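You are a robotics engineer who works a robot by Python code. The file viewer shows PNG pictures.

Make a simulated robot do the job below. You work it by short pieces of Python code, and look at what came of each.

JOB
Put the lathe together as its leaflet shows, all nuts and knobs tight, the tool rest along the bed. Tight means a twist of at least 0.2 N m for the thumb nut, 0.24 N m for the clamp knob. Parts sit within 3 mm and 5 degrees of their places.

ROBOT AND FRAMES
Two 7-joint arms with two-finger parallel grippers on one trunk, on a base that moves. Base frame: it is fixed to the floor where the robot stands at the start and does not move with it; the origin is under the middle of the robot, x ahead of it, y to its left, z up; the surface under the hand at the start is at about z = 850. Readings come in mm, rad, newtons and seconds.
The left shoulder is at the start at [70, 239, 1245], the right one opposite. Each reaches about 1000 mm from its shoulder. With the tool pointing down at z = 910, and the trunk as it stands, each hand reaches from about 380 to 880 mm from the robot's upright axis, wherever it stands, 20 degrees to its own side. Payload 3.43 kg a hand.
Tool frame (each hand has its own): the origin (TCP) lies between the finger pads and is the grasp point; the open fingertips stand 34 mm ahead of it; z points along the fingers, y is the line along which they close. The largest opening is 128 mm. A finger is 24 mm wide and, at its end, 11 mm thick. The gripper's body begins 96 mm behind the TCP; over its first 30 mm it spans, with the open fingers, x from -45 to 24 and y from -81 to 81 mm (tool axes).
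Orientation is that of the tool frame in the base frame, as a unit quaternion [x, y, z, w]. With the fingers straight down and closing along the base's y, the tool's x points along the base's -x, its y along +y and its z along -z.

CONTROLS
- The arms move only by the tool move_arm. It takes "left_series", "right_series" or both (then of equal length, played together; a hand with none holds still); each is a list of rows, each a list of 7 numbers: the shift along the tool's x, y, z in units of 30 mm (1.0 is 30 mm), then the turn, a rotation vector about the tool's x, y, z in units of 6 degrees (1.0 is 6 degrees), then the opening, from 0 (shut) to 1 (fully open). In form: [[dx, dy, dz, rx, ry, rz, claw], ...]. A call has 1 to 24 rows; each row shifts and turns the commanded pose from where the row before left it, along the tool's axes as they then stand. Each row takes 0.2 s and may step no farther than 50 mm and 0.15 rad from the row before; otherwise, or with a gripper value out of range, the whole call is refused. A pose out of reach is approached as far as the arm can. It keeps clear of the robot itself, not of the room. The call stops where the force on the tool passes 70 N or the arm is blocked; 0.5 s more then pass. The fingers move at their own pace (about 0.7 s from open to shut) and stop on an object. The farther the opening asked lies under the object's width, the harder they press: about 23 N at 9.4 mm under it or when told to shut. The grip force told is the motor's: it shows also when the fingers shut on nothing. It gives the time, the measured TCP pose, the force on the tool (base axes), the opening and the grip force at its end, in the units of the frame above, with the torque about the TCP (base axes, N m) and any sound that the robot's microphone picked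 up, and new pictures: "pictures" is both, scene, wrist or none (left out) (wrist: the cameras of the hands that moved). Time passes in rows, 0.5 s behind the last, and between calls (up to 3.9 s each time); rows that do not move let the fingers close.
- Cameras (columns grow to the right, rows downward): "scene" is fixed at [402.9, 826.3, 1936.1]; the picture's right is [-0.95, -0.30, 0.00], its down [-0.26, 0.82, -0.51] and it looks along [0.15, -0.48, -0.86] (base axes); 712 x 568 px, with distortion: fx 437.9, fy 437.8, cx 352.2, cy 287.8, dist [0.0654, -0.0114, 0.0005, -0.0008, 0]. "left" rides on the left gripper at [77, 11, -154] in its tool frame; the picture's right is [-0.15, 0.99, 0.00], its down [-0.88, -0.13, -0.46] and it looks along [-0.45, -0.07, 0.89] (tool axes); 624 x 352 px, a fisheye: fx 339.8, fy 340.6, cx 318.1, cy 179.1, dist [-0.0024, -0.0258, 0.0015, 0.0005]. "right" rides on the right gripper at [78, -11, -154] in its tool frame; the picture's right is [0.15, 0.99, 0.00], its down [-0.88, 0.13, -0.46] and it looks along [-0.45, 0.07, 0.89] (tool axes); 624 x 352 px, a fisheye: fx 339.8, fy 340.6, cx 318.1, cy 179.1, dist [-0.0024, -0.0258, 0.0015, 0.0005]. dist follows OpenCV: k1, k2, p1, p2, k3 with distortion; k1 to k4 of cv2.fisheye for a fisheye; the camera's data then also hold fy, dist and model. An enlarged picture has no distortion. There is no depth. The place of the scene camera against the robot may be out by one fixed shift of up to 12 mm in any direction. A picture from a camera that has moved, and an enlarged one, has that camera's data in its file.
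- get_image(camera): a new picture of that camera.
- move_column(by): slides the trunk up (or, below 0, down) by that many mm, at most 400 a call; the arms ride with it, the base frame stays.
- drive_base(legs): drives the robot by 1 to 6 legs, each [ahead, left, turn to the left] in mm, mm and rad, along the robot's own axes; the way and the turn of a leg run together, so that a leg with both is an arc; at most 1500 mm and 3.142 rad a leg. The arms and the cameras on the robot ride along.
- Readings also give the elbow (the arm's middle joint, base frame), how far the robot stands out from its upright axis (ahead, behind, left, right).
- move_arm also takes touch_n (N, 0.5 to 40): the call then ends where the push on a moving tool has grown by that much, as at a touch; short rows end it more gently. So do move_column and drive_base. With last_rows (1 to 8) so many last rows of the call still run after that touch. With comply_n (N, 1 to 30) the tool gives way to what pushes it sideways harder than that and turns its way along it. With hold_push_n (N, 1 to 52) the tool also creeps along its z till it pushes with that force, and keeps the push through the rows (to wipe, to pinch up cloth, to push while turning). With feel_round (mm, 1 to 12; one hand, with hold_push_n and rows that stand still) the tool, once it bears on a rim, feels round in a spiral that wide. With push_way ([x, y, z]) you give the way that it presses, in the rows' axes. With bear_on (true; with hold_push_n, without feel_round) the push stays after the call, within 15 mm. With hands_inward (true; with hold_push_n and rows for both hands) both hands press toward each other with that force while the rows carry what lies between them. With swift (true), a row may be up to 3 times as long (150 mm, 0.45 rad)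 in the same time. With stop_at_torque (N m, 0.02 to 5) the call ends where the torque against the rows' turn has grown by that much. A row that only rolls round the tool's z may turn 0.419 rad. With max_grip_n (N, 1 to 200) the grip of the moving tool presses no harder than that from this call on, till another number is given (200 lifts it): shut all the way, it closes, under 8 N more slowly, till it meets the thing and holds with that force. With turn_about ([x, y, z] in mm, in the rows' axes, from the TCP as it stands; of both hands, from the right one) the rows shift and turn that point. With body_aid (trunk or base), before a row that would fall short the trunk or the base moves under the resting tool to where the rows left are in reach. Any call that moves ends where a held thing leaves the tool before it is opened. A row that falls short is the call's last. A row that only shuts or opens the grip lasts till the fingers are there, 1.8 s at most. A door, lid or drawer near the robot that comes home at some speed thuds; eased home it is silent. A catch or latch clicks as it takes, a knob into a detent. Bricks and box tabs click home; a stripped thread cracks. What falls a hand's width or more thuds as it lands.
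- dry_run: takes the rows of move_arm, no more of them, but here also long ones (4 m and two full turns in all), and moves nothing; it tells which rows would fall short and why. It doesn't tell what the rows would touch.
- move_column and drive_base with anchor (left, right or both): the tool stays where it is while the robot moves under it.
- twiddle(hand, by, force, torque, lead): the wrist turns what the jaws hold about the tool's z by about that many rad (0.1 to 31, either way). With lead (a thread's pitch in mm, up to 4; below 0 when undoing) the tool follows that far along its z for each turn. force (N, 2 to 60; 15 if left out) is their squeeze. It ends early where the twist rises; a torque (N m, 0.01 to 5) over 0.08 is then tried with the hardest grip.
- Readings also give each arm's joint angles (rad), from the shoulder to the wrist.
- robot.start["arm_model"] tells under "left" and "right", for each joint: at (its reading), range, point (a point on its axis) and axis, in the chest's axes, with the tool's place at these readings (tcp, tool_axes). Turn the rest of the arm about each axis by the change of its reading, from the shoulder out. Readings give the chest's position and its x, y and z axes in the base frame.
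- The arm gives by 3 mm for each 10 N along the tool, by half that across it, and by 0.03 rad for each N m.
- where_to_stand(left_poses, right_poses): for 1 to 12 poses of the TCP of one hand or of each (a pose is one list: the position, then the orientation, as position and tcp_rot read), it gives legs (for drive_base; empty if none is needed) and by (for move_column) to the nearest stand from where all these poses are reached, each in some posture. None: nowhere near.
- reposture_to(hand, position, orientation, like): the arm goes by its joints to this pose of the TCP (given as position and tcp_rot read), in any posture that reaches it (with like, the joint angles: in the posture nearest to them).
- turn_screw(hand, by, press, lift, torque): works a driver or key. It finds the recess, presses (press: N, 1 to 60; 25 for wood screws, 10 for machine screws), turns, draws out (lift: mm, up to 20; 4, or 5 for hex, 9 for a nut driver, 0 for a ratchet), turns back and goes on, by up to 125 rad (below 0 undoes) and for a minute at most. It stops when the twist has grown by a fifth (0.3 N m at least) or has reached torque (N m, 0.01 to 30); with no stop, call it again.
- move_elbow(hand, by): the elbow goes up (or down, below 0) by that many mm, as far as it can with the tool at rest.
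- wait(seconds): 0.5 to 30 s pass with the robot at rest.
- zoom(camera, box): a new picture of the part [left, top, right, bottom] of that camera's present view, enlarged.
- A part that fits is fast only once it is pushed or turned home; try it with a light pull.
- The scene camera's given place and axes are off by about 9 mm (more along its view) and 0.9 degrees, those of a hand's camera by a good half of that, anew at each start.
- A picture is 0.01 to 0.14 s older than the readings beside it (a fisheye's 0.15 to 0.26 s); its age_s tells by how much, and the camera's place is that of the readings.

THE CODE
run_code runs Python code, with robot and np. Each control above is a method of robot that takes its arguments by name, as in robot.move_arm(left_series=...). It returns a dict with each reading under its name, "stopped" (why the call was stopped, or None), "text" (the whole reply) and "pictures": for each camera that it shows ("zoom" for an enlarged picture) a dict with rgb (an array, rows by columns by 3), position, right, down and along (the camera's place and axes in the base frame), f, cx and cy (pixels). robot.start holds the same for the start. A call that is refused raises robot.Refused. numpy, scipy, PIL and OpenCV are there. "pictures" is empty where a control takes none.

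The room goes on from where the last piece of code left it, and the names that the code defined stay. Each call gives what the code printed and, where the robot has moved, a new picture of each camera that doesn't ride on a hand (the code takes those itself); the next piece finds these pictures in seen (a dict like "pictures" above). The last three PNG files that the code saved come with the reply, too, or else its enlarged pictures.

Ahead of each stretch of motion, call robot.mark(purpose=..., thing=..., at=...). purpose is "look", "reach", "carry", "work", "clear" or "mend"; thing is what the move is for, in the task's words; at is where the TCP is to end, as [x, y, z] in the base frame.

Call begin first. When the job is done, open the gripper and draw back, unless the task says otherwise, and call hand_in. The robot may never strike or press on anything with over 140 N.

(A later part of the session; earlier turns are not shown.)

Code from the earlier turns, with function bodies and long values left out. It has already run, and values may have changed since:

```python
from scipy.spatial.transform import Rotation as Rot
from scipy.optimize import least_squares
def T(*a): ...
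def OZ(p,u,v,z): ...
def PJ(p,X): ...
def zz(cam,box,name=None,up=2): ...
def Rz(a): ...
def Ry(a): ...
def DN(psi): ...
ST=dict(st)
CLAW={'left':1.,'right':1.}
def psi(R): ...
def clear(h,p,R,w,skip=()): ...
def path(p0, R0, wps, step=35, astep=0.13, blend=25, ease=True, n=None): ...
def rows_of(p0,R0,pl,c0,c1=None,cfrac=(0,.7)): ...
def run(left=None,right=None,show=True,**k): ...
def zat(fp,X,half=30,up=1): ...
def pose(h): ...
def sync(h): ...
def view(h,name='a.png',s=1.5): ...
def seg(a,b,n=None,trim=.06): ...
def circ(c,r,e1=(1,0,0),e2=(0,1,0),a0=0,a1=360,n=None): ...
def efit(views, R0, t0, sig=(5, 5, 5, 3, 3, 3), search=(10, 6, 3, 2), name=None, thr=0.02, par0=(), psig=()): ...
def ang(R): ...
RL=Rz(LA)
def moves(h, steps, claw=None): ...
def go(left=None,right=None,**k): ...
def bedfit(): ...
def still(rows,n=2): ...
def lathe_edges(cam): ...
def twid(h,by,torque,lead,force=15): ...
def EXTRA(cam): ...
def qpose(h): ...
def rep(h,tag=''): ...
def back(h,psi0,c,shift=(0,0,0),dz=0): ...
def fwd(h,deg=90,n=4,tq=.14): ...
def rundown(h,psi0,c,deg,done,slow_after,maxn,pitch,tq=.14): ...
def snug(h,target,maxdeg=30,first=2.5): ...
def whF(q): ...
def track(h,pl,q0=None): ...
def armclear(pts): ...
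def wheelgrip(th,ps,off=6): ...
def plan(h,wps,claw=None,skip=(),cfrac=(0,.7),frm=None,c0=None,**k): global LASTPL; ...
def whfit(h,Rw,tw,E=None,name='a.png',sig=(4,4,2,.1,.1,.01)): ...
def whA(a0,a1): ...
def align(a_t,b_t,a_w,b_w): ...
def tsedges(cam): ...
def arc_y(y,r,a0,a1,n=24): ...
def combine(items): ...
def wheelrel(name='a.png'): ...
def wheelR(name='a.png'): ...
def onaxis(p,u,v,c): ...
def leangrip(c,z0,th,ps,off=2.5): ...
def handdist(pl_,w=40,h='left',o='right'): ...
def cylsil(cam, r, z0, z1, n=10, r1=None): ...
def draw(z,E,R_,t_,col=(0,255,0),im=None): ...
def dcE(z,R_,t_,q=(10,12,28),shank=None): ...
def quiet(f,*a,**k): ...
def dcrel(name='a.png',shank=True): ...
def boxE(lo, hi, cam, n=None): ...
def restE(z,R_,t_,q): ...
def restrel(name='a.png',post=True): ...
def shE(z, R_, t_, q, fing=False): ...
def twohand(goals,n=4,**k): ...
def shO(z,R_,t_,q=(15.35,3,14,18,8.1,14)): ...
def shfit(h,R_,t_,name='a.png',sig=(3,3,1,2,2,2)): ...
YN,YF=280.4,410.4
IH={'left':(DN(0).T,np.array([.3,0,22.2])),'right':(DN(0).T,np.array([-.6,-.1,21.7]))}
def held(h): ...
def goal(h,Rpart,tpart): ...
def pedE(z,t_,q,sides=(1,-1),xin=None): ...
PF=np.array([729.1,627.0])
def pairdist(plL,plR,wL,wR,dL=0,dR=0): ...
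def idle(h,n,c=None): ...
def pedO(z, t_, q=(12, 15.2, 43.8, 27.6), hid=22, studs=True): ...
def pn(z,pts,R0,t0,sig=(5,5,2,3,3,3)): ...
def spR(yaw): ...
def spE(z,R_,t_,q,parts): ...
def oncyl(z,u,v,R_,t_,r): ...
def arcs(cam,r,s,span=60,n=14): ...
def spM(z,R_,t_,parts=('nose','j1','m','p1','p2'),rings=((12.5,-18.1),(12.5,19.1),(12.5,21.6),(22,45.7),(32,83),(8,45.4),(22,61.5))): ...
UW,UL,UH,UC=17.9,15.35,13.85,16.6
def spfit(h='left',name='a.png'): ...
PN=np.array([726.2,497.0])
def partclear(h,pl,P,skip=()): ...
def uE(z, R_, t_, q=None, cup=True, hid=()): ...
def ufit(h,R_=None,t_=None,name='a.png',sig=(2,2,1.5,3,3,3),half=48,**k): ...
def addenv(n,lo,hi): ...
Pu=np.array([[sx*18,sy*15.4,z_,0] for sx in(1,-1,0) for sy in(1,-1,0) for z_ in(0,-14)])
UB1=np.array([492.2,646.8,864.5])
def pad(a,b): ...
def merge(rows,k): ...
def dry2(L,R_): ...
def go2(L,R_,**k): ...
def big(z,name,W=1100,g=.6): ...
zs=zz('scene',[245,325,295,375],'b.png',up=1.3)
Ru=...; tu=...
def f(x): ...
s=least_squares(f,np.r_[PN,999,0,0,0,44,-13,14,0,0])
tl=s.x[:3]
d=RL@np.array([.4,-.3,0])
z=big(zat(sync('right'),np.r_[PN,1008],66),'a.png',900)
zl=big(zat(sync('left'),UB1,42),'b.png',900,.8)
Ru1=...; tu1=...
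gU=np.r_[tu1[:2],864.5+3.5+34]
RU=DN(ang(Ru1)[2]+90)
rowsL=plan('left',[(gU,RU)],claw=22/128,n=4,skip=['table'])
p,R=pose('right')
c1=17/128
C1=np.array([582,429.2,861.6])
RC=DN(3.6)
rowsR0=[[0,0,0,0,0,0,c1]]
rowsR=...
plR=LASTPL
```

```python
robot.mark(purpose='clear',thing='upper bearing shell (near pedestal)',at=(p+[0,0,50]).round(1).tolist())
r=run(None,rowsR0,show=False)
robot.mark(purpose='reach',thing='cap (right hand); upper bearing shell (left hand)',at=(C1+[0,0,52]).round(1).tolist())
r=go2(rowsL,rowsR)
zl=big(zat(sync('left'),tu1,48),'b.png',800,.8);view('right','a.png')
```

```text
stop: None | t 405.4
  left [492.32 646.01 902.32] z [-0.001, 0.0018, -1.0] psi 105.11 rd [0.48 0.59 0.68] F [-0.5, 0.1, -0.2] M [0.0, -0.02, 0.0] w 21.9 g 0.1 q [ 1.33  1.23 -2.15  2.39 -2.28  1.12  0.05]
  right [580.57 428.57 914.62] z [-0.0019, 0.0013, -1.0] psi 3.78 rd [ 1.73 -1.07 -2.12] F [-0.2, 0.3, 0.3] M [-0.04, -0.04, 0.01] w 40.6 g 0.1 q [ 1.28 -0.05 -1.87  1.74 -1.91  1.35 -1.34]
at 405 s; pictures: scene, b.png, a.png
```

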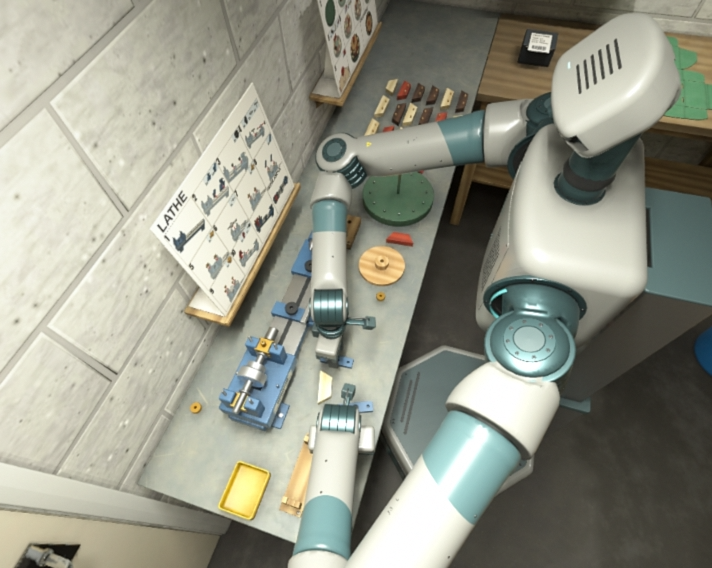

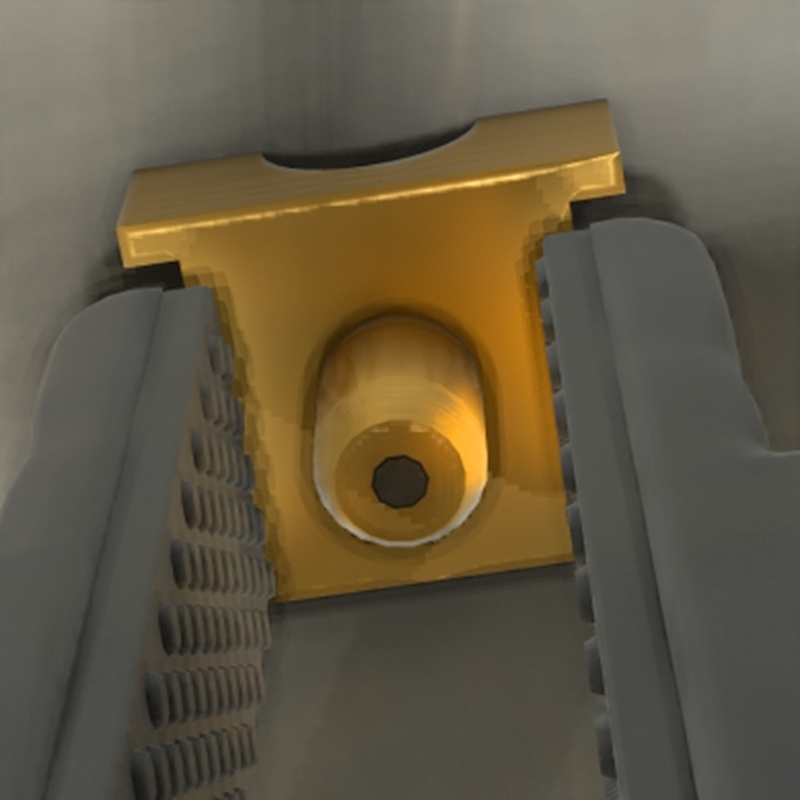

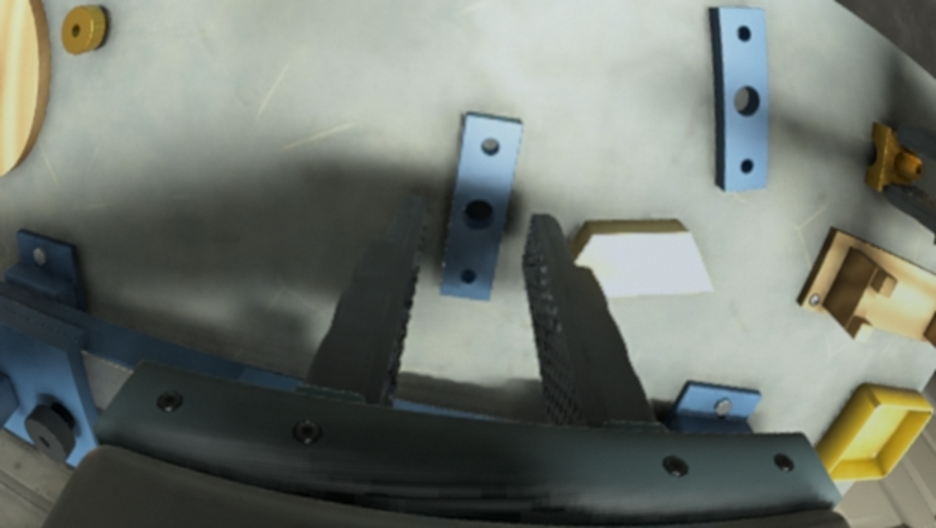

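```python
def capE(q,ends=(1,-1),xr=None):
    hl,hw,r1,r2=q;E=[circ((0,0,0),r2,n=20)]+[circ((s*31,0,0),r1,n=14) for s in ends]
    for s in ends:E+=[seg((s*hl,-hw,0),(s*hl,hw,0),8,.12)]
    for a,b in (xr or [(-hl,hl)]):E+=[seg((a,s*hw,0),(b,s*hw,0),20) for s in(1,-1)]
    return E
z=zat(sync('right'),C1,80)
Rc1,tc1,qc=efit([(z,capE)],Rz(3.6),C1,sig=(3,3,1.5,.3,.3,2),par0=(42,12,3.8,7),psig=(2,1,.3,.3),search=(16,9,4,2),name='a.png',thr=.012)
p,R=pose('right');print(tc1,ang(Rc1),R.T@(tc1-p))
Ru1,tu1=pn(zl,[((UW,-UL,-UH),133,170),((-UW,-UL,-UH),607,99),((UW,-UL,0),116,228),((-UW,-UL,0),621,151),((UW,-UL+2.9,0),123,268),((-UW,-UL+2.9,0),626,193),((0,0,UC),400,482)],Ru1,tu1,sig=(4,4,1.5,.3,.3,3))
p,R=pose('left');print(tu1,ang(Ru1),R.T@(tu1-p))
```

```text
fit d [-1.88  0.14  0.44 -0.    0.01 -0.29] par [42.69 12.03  3.75  7.02] n 103 / 104 med 0.20 in1 0.93
[580.11 429.22 862.04] [-0.    0.01  3.31] [ 0.32  0.61 52.59]
rms px 0.7083560189374131
[492.3  645.68 865.35] [ 0.1  -0.02 15.13] [ 0.39  0.08 36.97]
at 405 s; pictures: a.png
```

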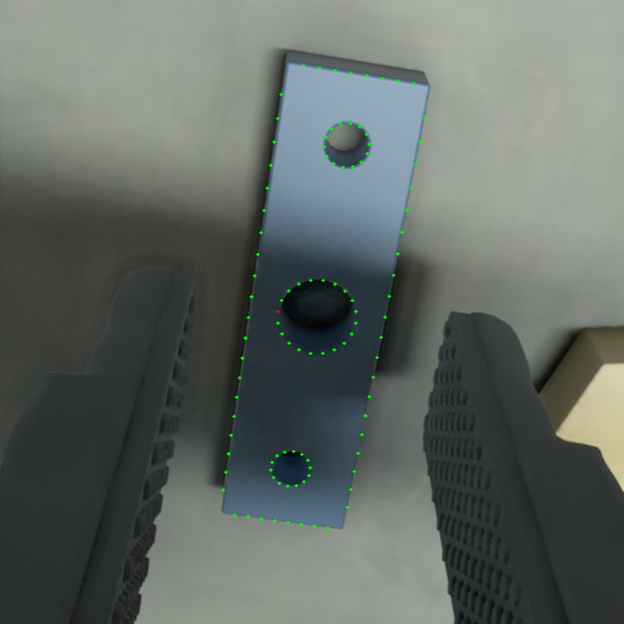

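```python
p,R=pose('right');gC=tc1+[0,0,27.0];RC=DN(ang(Rc1)[2])
robot.mark(purpose='reach',thing='cap (right hand); upper bearing shell (left hand)',at=gC.round(1).tolist())
rowsR=plan('right',[(gC,RC)],claw=33/128,n=4,skip=['table'])
r=go2(idle('left',5,0.),still(rowsR,1))
Ru1,tu1=ufit('left',Ru1,tu1,name='b.png',sig=(1.5,1.5,.7,1.5,1.5,3));p,R=pose('left');IH['left']=(R.T@Ru1,R.T@(tu1-p))
def capfit(h,R_,t_,name='a.png',sig=(3,3,1.5,1.5,1.5,2),xr=[(-42.8,-16),(30,42.8)],ends=(1,-1)):
    z=zat(sync(h),t_,88);R1,t1,_=efit([(z,capE((42.8,12,3.75,7),ends,xr))],R_,t_,sig=sig,search=(16,9,4,2),name=name,thr=.012);p,R=pose(h);print(h,'cap',t1,ang(R1),'in tool',R.T@(t1-p));return R1,t1
Rc1,tc1=capfit('right',Rc1,tc1)
```

```text
right 4 rows; clear: [('rest', 35, 2, [-45, -23, -101])] arm (101, 'rest', 3) q [ 1.25 -0.06 -1.89  1.71 -1.94  1.33 -1.34]
stop: None | t 407.0
  left [492.62 646.71 901.8 ] z [-0.0029, -0.0, -1.0] psi 105.25 rd [ 0.48 -0.31  1.1 ] F [-0.3, -0.3, 0.1] M [0.01, 0.01, -0.01] w 10.8 g 22.6 q [ 1.33  1.23 -2.15  2.39 -2.27  1.12  0.05]
  right [581.31 429.72 887.48] z [0.002, -0.0009, -1.0] psi 3.24 rd [ 0.79 -0.22  0.12] F [0.0, 0.5, -0.4] M [0.0, -0.01, 0.0] w 33.5 g 0.1 q [ 1.25 -0.06 -1.9   1.7  -1.95  1.33 -1.34]
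fit d [ 0.32  0.8  -0.59 -0.87  0.06  0.34] par [] n 59 / 62 med 0.41 in1 0.88
left ushell [492.4  646.53 864.76] [-0.77 -0.08 15.48] in tool [ 0.14  0.15 37.04]
fit d [ 1.92  0.66 -2.64 -0.62 -1.21  0.06] par [] n 143 / 144 med 0.27 in1 0.98
right cap [581.99 429.99 859.39] [-0.59 -1.22  3.37] in tool [-0.64  0.26 28.09]
at 407 s; pictures: scene, b.png, a.png
```

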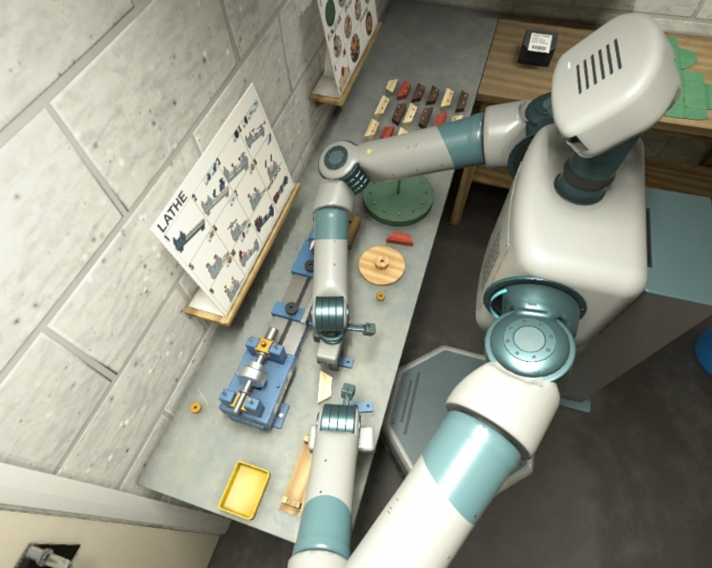

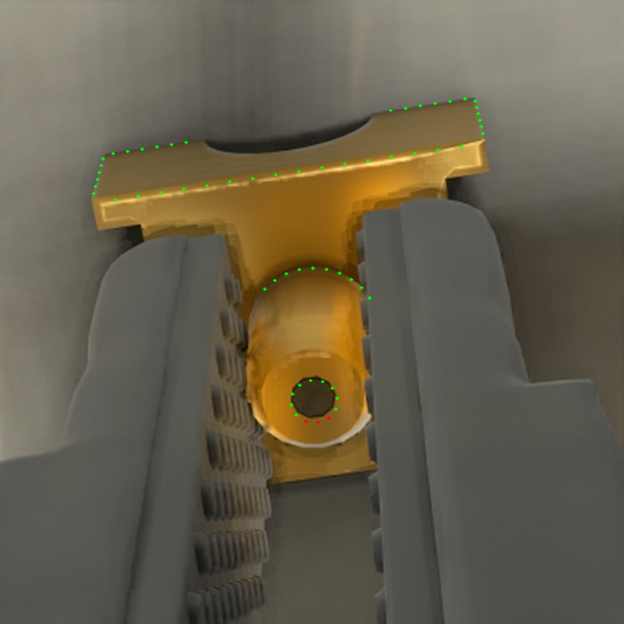

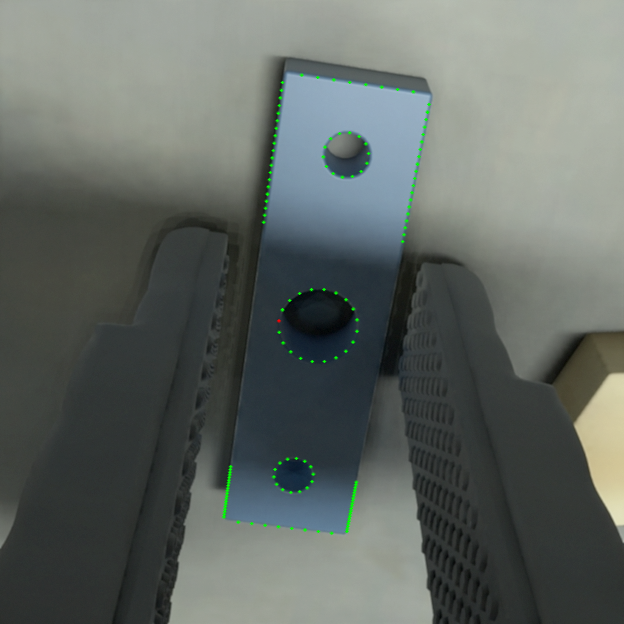

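```python
p,R=pose('left');IH['left']=(R.T@Rz(15.3),np.array([.2,.12,37.0]))
pg,Rg=goal('left',RL,np.r_[PF,1030.5]);print(pg,psi(Rg))
rowsL=plan('left',[(p+[0,0,45],R),((560,650,1040),DN(97)),((650,635,1102),Rg),(pg+[0,0,34],Rg),(pg,Rg)],blend=20,step=36,skip=['table']);plL=LASTPL
partclear('left',plL,Pu,['table']);print(pairdist(plL,[],11,24))
robot.mark(purpose='carry',thing='upper bearing shell (far pedestal); right hand closes on the cap',at=pg.round(1).tolist())
rowsR=moves('right',[(.5,.2,-.7)],claw=30/128)+idle('right',2,0.)
print(dry2(rowsL,rowsR))
```

```text
[ 729.33  627.17 1067.5 ] 88.60246772593614
left 12 rows; clear: [('s3', 8, 11, [0, 17, 34]), ('s4', 14, 11, [0, -17, 34]), ('pedF', 21, 11, [12, -17, 34]), ('spindle', 22, 11, [12, -5, 34])] arm (140, 'wall', 10) q [ 1.71  0.97 -1.93  1.92 -1.58  1.32 -0.65]
 part: [('pedF', (5, 11)), ('spindle', (5, 11)), ('s3', (7, 10)), ('s4', (13, 11)), ('shF', (18, 11)), ('spin0', (28, 1))]
[62, 62, 57, 57, 64, 70, 80, 94, 105, 119, 111, 105]
True
at 407 s; pictures: scene
```

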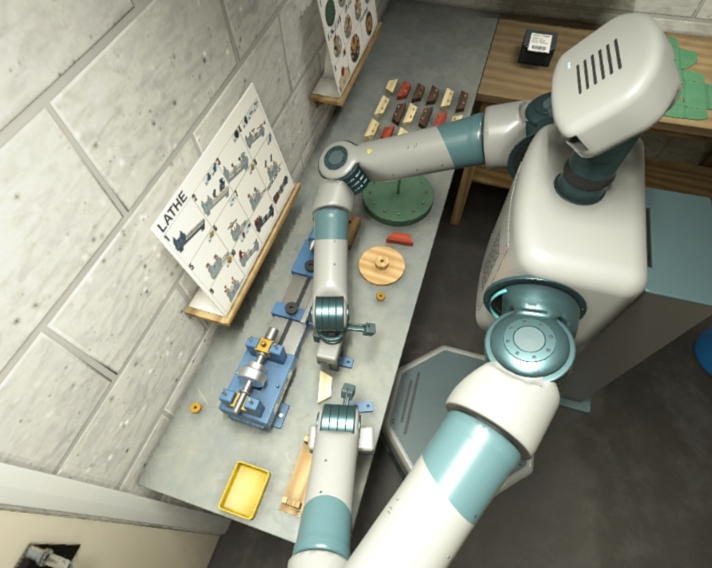

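```python
for n,(x,y) in {'s1':(-31,YN),'s2':(31,YN),'s3':(-31,YF),'s4':(31,YF)}.items():addenv(n,(x-3,y-3,1000),(x+3,y+3,1040))
for n,y in(('pedN',YN),('pedF',YF)):addenv(n,(-44,y-12,940),(44,y+12,1012))
def slowend(h,wps,tail,claw=None,**k):
    # a flowing way whose last, straight part is made of the given short steps down
    global LASTPL
    p0,R0=pose(h);pl=path(p0,R0,wps,step=k.pop('step',36),blend=k.pop('blend',20),astep=k.pop('astep',.13));p,R=pl[-1]
    for d in tail:p=p+np.array(d if np.ndim(d) else [0,0,-d],float);pl.append((p,R))
    LASTPL=pl;return rows_of(p0,R0,pl,k.get('c0',CLAW[h]),claw,k.get('cfrac',(0,.7)))
def report(h,rows,pl,skip=()):
    best={}
    for i,((p,R),r) in enumerate(zip(pl,rows)):
        for n,(d,pt) in clear(h,p,R,r[6]*128 if r[6]>0 else ST[h+'_grip_width'],skip).items():
            if n not in best or d<best[n][0]:best[n]=(round(d),i,pt.round().astype(int).tolist())
    tr=track(h,pl);print(h,len(rows),sorted(best.items(),key=lambda x:x[1][0])[:4],'arm',min((armclear(pts)[::-1]+(i,) for i,(q,pts) in enumerate(tr))),'q',tr[-1][0].round(2))
rowsL=slowend('left',[(p+[0,0,45],R),((560,650,1045),DN(97)),((650,635,1112),Rg),(pg+[-8,0,44],Rg),(pg+[0,0,28],Rg)],[12,10,6]);plL=LASTPL
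report('left',rowsL,plL,['table']);partclear('left',plL,Pu,['table'])
r=go2(still(rowsL,1),rowsR)
z=big(zat(sync('left'),np.r_[PF,1016],80),'a.png',1100,.7)
```

```text
left 15 [('s3', (11, 14, [0, 17, 34])), ('s4', (11, 13, [0, -17, 34])), ('pedF', (21, 14, [12, -17, 34])), ('spindle', (22, 14, [12, -5, 34]))] arm (140, 'wall', 11) q [ 1.71  0.97 -1.93  1.92 -1.58  1.32 -0.65]
 part: [('pedF', (5, 14)), ('spindle', (5, 14)), ('s3', (10, 14)), ('s4', (10, 12)), ('shF', (18, 14)), ('spin0', (28, 2))]
stop: None | t 410.6
  left [ 727.2   626.67 1068.4 ] z [0.0012, 0.0001, -1.0] psi 88.78 rd [-0.   -0.47 -0.3 ] F [0.1, -0.1, -0.8] M [0.06, 0.0, 0.0] w 10.8 g 23.4 q [ 1.7   0.98 -1.91  1.94 -1.59  1.33 -0.65]
  right [582.68 430.62 887.58] z [0.002, -0.0012, -1.0] psi 3.35 rd [-0.18 -1.12 -0.38] F [0.1, 0.3, 2.6] M [-0.01, -0.07, 0.03] w 23.9 g 22.9 q [ 1.25 -0.06 -1.89  1.7  -1.94  1.33 -1.34]
at 411 s; pictures: scene, a.png
```

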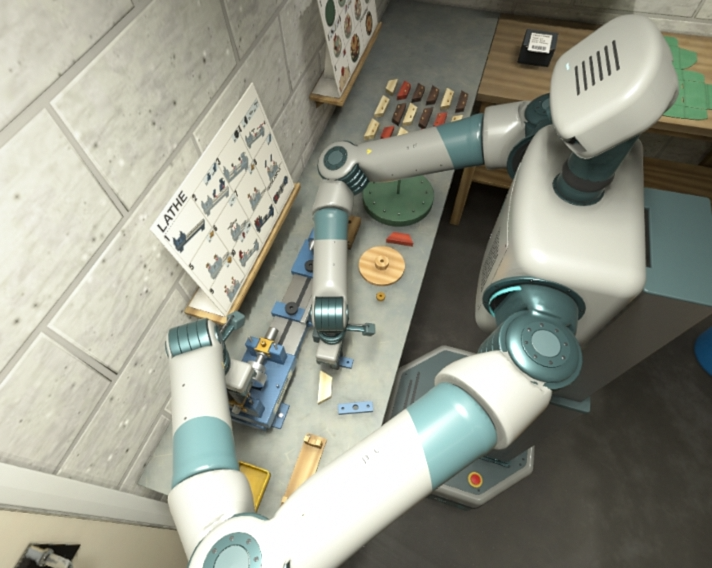

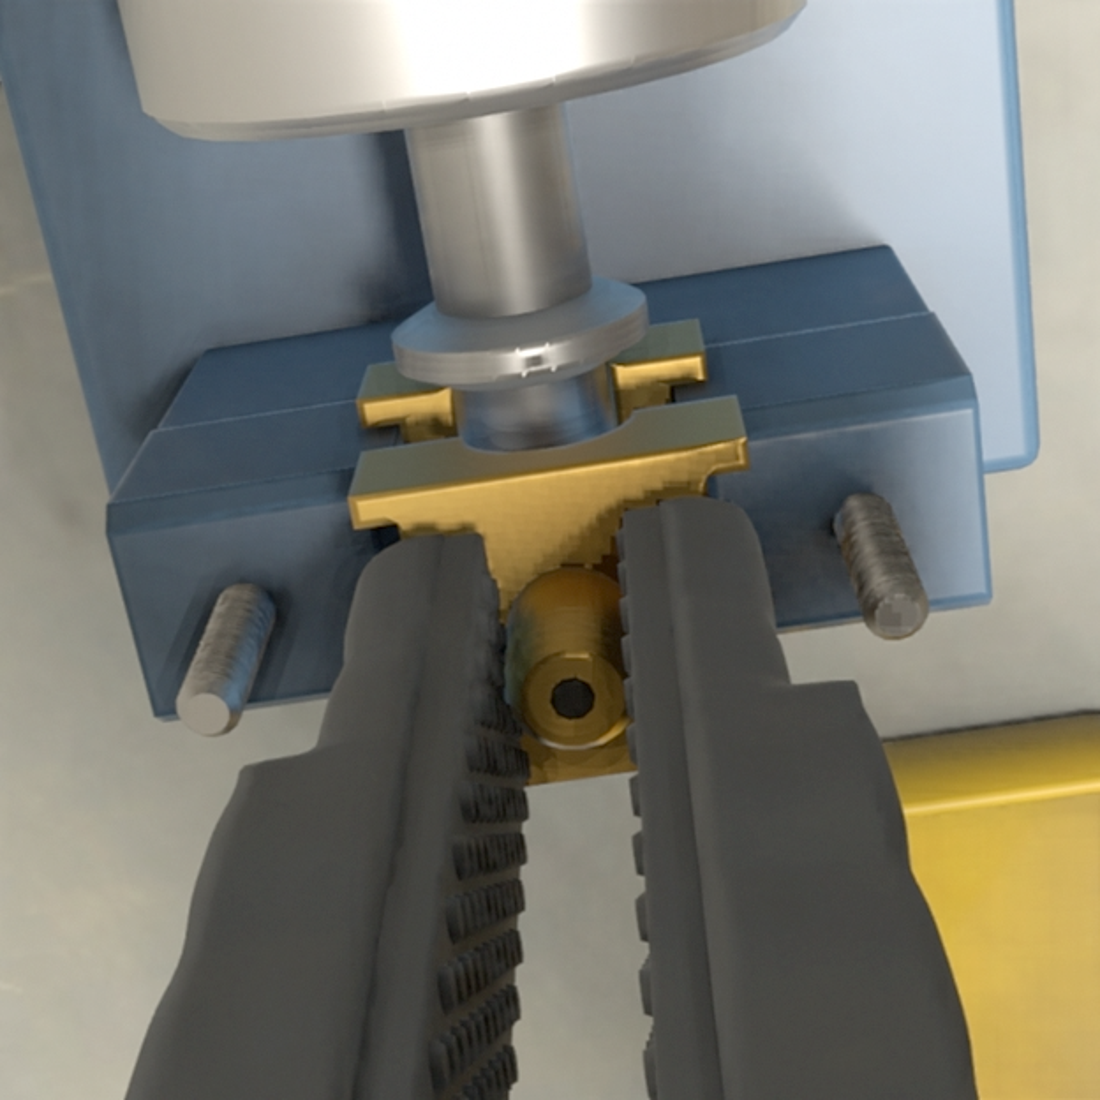

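```python
Rl,tl=pn(z,[((UW,-UL,-14),368,365),((-UW,-UL,-14),699,319),((UW,-UL,0),357,402),((-UW,-UL,0),704,353),((UW,-UL+2.9,0),362,429),((-UW,-UL+2.9,0),707,380),((31,0,40.6),205,714),((-31,0,40.6),897,615)],RL,np.r_[PF,999],sig=(4,4,3,.3,.3,.4))
Rh,th=held('left')
Ru,tu=pn(z,[((UW,-UL,-UH),359,451),((-UW,-UL,-UH),737,395),((UW,-UL,0),348,496),((-UW,-UL,0),746,436),((UW,-UL+2.9,0),353,531),((-UW,-UL+2.9,0),749,468),((0,0,UC),573,698)],Rh,th,sig=(2,2,1,2,2,2))
print(tl,ang(Rl),tu,ang(Ru),th);dU=Rl.T@(tu-Ru[:,2]*UH-tl);print('rel bottom',dU)
```

```text
rms px 1.1295419999997
rms px 1.1477216269635162
[729.46 626.62 998.52] [ 0.13 -0.02 -1.48] [ 727.19  626.39 1031.28] [ 0.12 -0.34 -1.12] [ 727.12  626.48 1031.4 ]
rel bottom [-2.17 -0.22 18.92]
at 411 s; pictures: none, as the robot has not moved
```

```python
p,R=pose('left');d=RL@np.array([2.15,.2,0])
robot.mark(purpose='carry',thing='upper bearing shell (far pedestal)',at=(p+d+[0,0,-19]).round(1).tolist())
r=go(moves('left',[d+[0,0,-1.5],(0,0,-2.5),(0,0,-2.5),(0,0,-3),(0,0,-3),(0,0,-3),(0,0,-2),(0,0,-1.5),(0,0,-1.5),(0,0,-1.5),(0,0,-1.5)]),None,touch_n=10)
z=big(zat(sync('left'),np.r_[PF,1008],80),'a.png',900,.7)
Rc1,tc1=capfit('right',Rc1,tc1,name='b.png',xr=[(-42.8,-16)]);p,R=pose('right');IH['right']=(R.T@Rz(ang(Rc1)[2]),R.T@(tc1-p))
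```

```text
stop: stopped in row 11 (left hand): the force on the tool changed by as much as was asked; the commanded pose now lies on the row's line, as far along as the tool got | t 413.4
  left [ 730.18  627.3  1052.04] z [0.0025, 0.0018, -1.0] psi 88.65 rd [-1.48 -1.   -1.44] F [-1.9, 0.1, 0.4] M [0.01, 0.02, 0.0] w 10.8 g 22.7 q [ 1.69  0.97 -1.94  1.92 -1.6   1.3  -0.65]
fit d [ 0.96  0.16 -0.46 -0.42 -0.52  0.05] par [] n 103 / 104 med 0.26 in1 0.91
right cap [582.95 430.2  858.95] [-1.   -1.75  3.42] in tool [-0.41 -0.14 28.67]
at 413 s; pictures: scene, a.png, b.png
```

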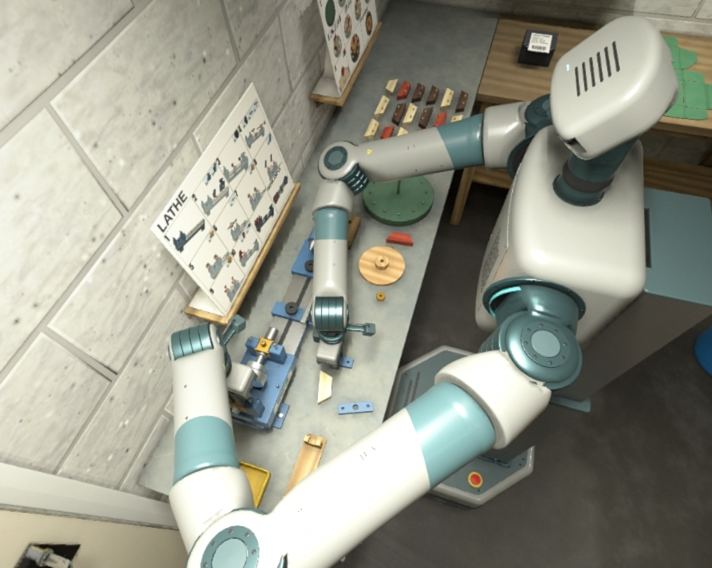

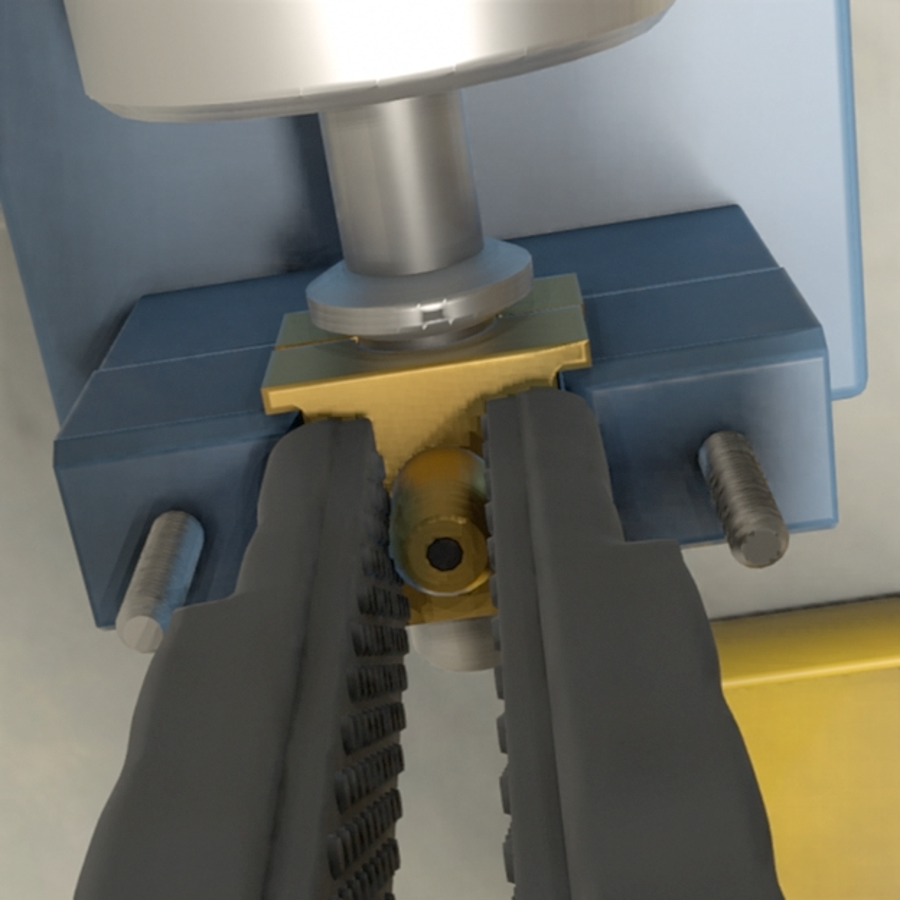

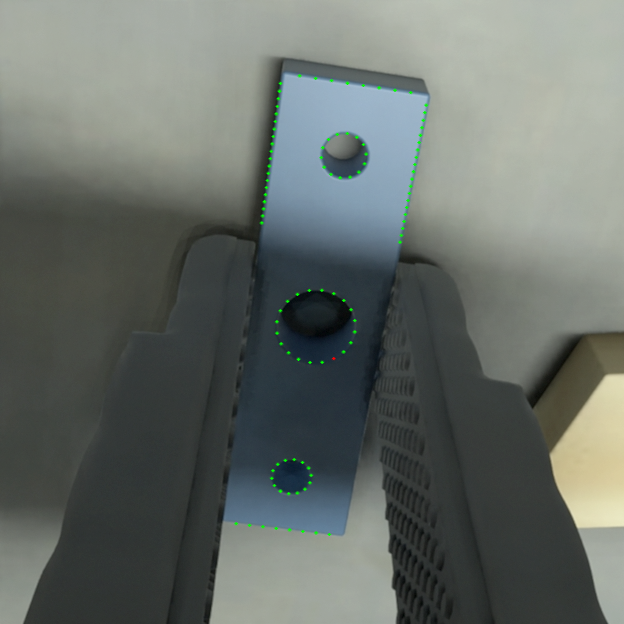

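```python
addenv('ubF',(-18,395,999),(18,426,1013));addenv('cupF',(-6,404.4,1013),(6,416.4,1030))
IH['right']=(IH['right'][0],np.array([-.3,-.1,28.2]))
p,R=pose('left');c1=18/128;C2=np.array([499.9,533.8,861.6]);R2=DN(21.1)
rowsL0=[[0,0,0,0,0,0,c1]]
rowsL=plan('left',[(p+[0,0,52],R),((620,645,1100),DN(55)),((510,560,1000),R2),(C2+[0,0,52],R2)],claw=40/128,c0=c1,cfrac=(.35,.9),blend=18,skip=['ubF','cupF','pedF','spindle','shF']);plL=LASTPL
pg,Rg=goal('right',RL,np.r_[PN,1054.5]);p,R=pose('right');print(pg)
rowsR=slowend('right',[(p+[0,0,40],R),((590,425,1070),R),((640,440,1108),Rg),(pg+[0,0,14],Rg)],[9,5]);plR=LASTPL
Pc=np.array([[x,sy*12,z_,0] for x in np.linspace(-43,43,9) for sy in(1,-1,0) for z_ in(0,-10)])
report('right',rowsR,plR,['table']);partclear('right',plR,Pc,['table'])
for d in(3,5,7):print(d,pairdist(plL,plR,30,24,0,d))
```

```text
left 15 rows; clear: [('s4', 7, 0, [0, -20, 34]), ('s3', 8, 0, [0, 20, 34]), ('table', 30, 14, [-12, 20, 34]), ('pulley', 33, 0, [12, 20, 34])] arm (140, 'wall', 0) q [ 1.34  0.89 -2.13  2.46 -2.26  1.26 -1.05]
[ 725.83  497.14 1082.7 ]
right 14 [('s1', (20, 13, [12, -12, 34])), ('cupN', (20, 13, [0, -12, 34])), ('s2', (21, 13, [-12, -12, 34])), ('pulley', (28, 13, [12, 23, 34]))] arm (93, 'leaf', 13) q [ 1.52 -0.19 -1.62  1.27 -1.61  1.52 -1.66]
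 part: [('s1', (4, 13)), ('s2', (4, 13)), ('cupN', (14, 13)), ('rest', (31, 4)), ('ubN', (31, 13)), ('pedN', (32, 13))]
3 [105, 120, 109, 94, 71, 60, 60, 58, 39, 32, 47, 39, 55, 76, 87, 82, 80]
5 [105, 120, 109, 105, 102, 91, 69, 62, 38, 22, 21, 35, 50, 60, 73, 82, 87, 82, 80]
7 [105, 120, 109, 105, 102, 103, 96, 64, 38, 19, 16, 10, 16, 37, 66, 66, 73, 82, 87, 82, 80]
at 413 s; pictures: none, as the robot has not moved
```

```python
p,R=pose('left')
rowsL=plan('left',[(p+[0,0,52],R),((610,655,1100),DN(55)),((505,625,1020),DN(25)),((498,545,950),R2),(C2+[0,0,52],R2)],claw=40/128,c0=c1,cfrac=(.35,.9),blend=18,skip=['ubF','cupF','pedF','spindle','shF']);plL=LASTPL
p,R=pose('right')
rowsR=slowend('right',[(p+[0,0,40],R),((590,405,1060),R),((690,410,1108),Rg),(pg+[0,0,16],Rg)],[10,6]);plR=LASTPL
report('right',rowsR,plR,['table']);partclear('right',plR,Pc,['table'])
for d in(0,1,2,3):print(d,pairdist(plL,plR,30,24,0,d))
```

```text
left 16 rows; clear: [('s4', 7, 0, [0, -20, 34]), ('s3', 8, 0, [0, 20, 34]), ('table', 30, 15, [-12, 20, 34]), ('pulley', 33, 0, [12, 20, 34])] arm (140, 'wall', 0) q [ 1.34  0.89 -2.12  2.46 -2.26  1.26 -1.05]
right 14 [('s1', (20, 13, [12, -12, 34])), ('cupN', (20, 13, [0, -12, 34])), ('s2', (21, 13, [-12, -12, 34])), ('pulley', (28, 13, [12, 23, 34]))] arm (93, 'leaf', 13) q [ 1.53 -0.19 -1.63  1.27 -1.6   1.51 -1.66]
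 part: [('s1', (4, 13)), ('s2', (4, 13)), ('cupN', (14, 13)), ('rest', (31, 4)), ('ubN', (31, 13)), ('pedN', (32, 13))]
0 [97, 92, 71, 72, 76, 86, 115, 113, 120, 109, 97, 80, 71, 70, 76, 80]
1 [105, 109, 80, 70, 70, 84, 100, 106, 123, 130, 108, 83, 73, 72, 76, 80]
2 [105, 120, 98, 77, 67, 77, 96, 107, 106, 130, 129, 91, 74, 76, 79, 80]
3 [105, 120, 110, 95, 75, 74, 89, 104, 98, 115, 136, 110, 80, 75, 84, 83, 80]
at 413 s; pictures: none, as the robot has not moved
```

```python
assert dry2(rowsL0+rowsL,idle('right',3)+rowsR)
robot.mark(purpose='clear',thing='upper bearing shell (far pedestal)',at=[730,627,1104])
r=run(rowsL0,None,show=False)
robot.mark(purpose='carry',thing='cap (near pedestal); left hand goes to the other cap',at=pg.round(1).tolist())
r=run(rowsL,idle('right',2)+still(rowsR,1))
z=big(zat(sync('right'),np.r_[PN,1045],110),'a.png',1100,.8);view('left','b.png')
```

```text
left hand would fall short: row 12 (row 12: joint 4 at its end (1 is at the shoulder); short by 29.0 mm and 0.087 rad; another posture of the arm reaches the last pose; with body_aid the robot looks for a place from which the rows are in reach)
Traceback (most recent call last):
  File "code162", line 2, in <module>
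    assert dry2(rowsL0+rowsL,idle('right',3)+rowsR)
           ~~~~^^^^^^^^^^^^^^^^^^^^^^^^^^^^^^^^^^^^
AssertionError
at 413 s; pictures: scene
```

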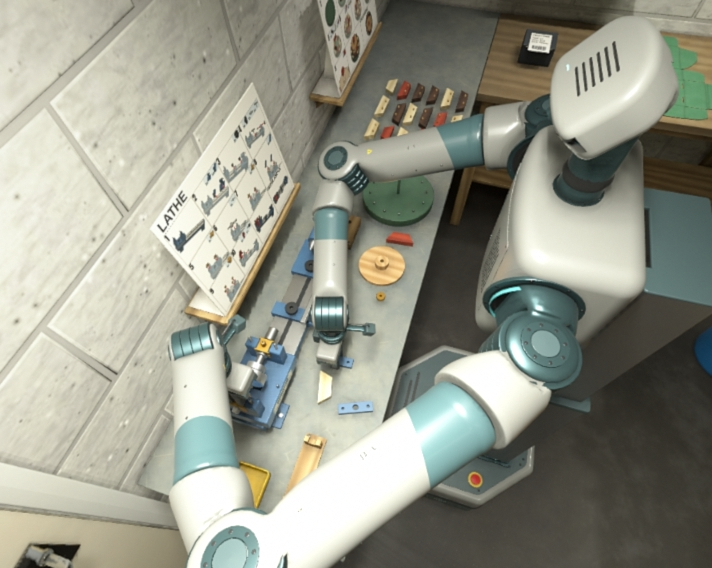

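```python
p,R=pose('left')
rowsL=plan('left',[(p+[0,0,52],R),((620,655,1100),DN(55)),((545,630,1000),DN(27)),((505,560,935),R2),(C2+[0,0,52],R2)],claw=40/128,c0=c1,cfrac=(.35,.9),blend=18,skip=['ubF','cupF','pedF','spindle','shF']);plL=LASTPL
dd=pairdist(plL,plR,30,24,0,2);print(dd);assert min(dd)>55
assert dry2(rowsL0+rowsL,idle('right',3)+rowsR)
robot.mark(purpose='clear',thing='upper bearing shell (far pedestal)',at=[730,627,1104])
r=run(rowsL0,None,show=False)
robot.mark(purpose='carry',thing='cap (near pedestal); left hand goes to the other cap',at=pg.round(1).tolist())
r=run(rowsL,idle('right',2)+still(rowsR,1))
z=big(zat(sync('right'),np.r_[PN,1045],110),'a.png',1100,.8);view('left','b.png')
```

```text
left 15 rows; clear: [('s4', 7, 0, [0, -20, 34]), ('s3', 8, 0, [0, 20, 34]), ('table', 30, 14, [-12, 20, 34]), ('pulley', 33, 0, [12, 20, 34])] arm (140, 'wall', 0) q [ 1.33  0.89 -2.12  2.46 -2.26  1.26 -1.05]
[105, 120, 98, 78, 69, 80, 95, 104, 99, 120, 112, 82, 79, 85, 83, 80]
stop: None | t 418.1
  left [499.43 533.47 912.49] z [-0.0024, 0.0002, -1.0] psi 21.28 rd [0.07 0.03 0.01] F [-0.1, 0.5, -0.1] M [0.05, 0.01, 0.04] w 39.8 g 0.1 q [ 1.31  0.89 -2.1   2.46 -2.27  1.28 -1.05]
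  right [ 727.42  497.23 1082.88] z [0.0043, -0.0, -1.0] psi -1.54 rd [-0.12 -0.93 -1.38] F [-0.6, 0.2, -0.7] M [0.0, 0.0, -0.02] w 23.9 g 23.2 q [ 1.53 -0.18 -1.63  1.28 -1.6   1.51 -1.65]
at 418 s; pictures: scene, a.png, b.png
```

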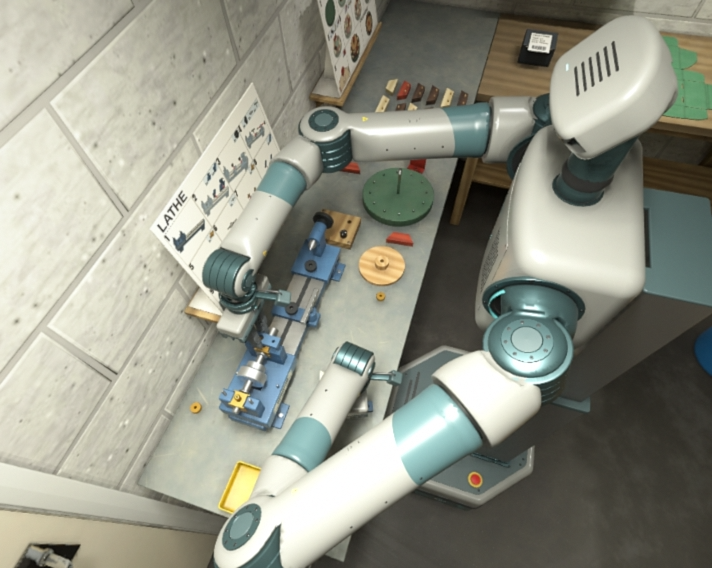

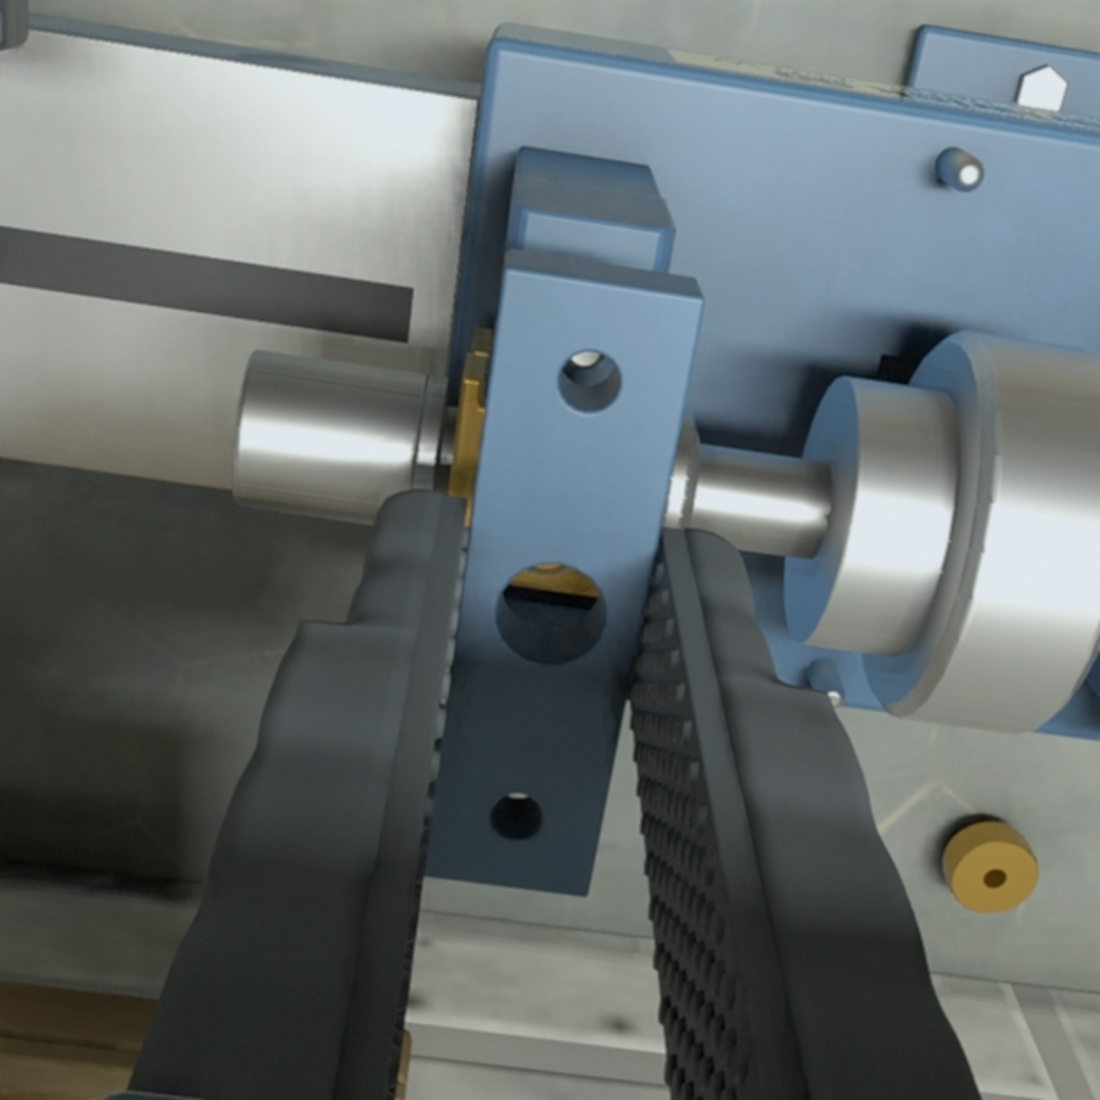

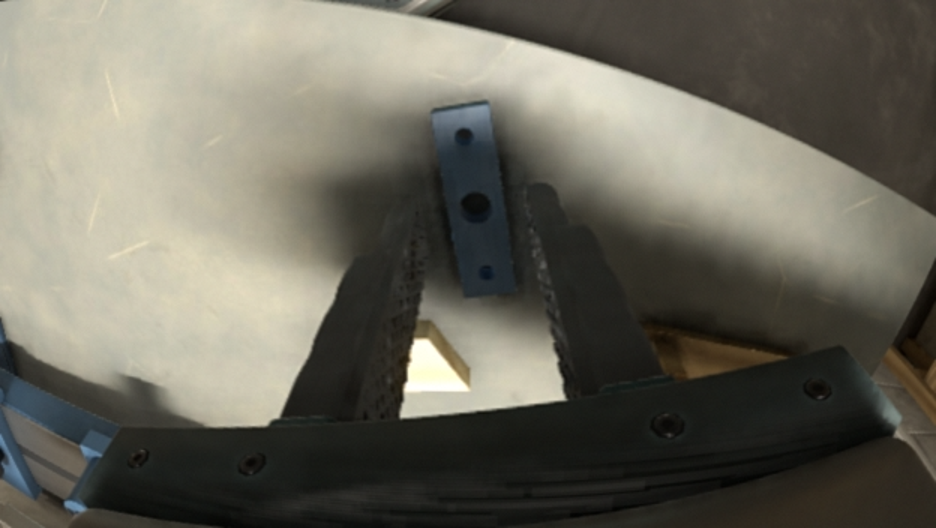

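```python
Rh,th=held('right');Rc,tc=capfit('right',Rh,th,name='c.png',sig=(2,2,.7,.5,1,1),xr=[(-42.8,-16)])
z=big(zat(sync('right'),tc+Rc@[-36,0,-12],34),'a.png',1000,.9)
zs=zz('scene',[240,318,300,368],'b.png',up=1.5)
```

```text
fit d [-0.19  0.05  0.32 -0.04 -0.84  0.07] par [] n 104 / 104 med 0.28 in1 0.88
right cap [ 727.64  497.17 1055.  ] [ 0.03 -0.95 -1.41] in tool [-0.11 -0.05 27.88]
at 418 s; pictures: c.png, a.png, b.png
```

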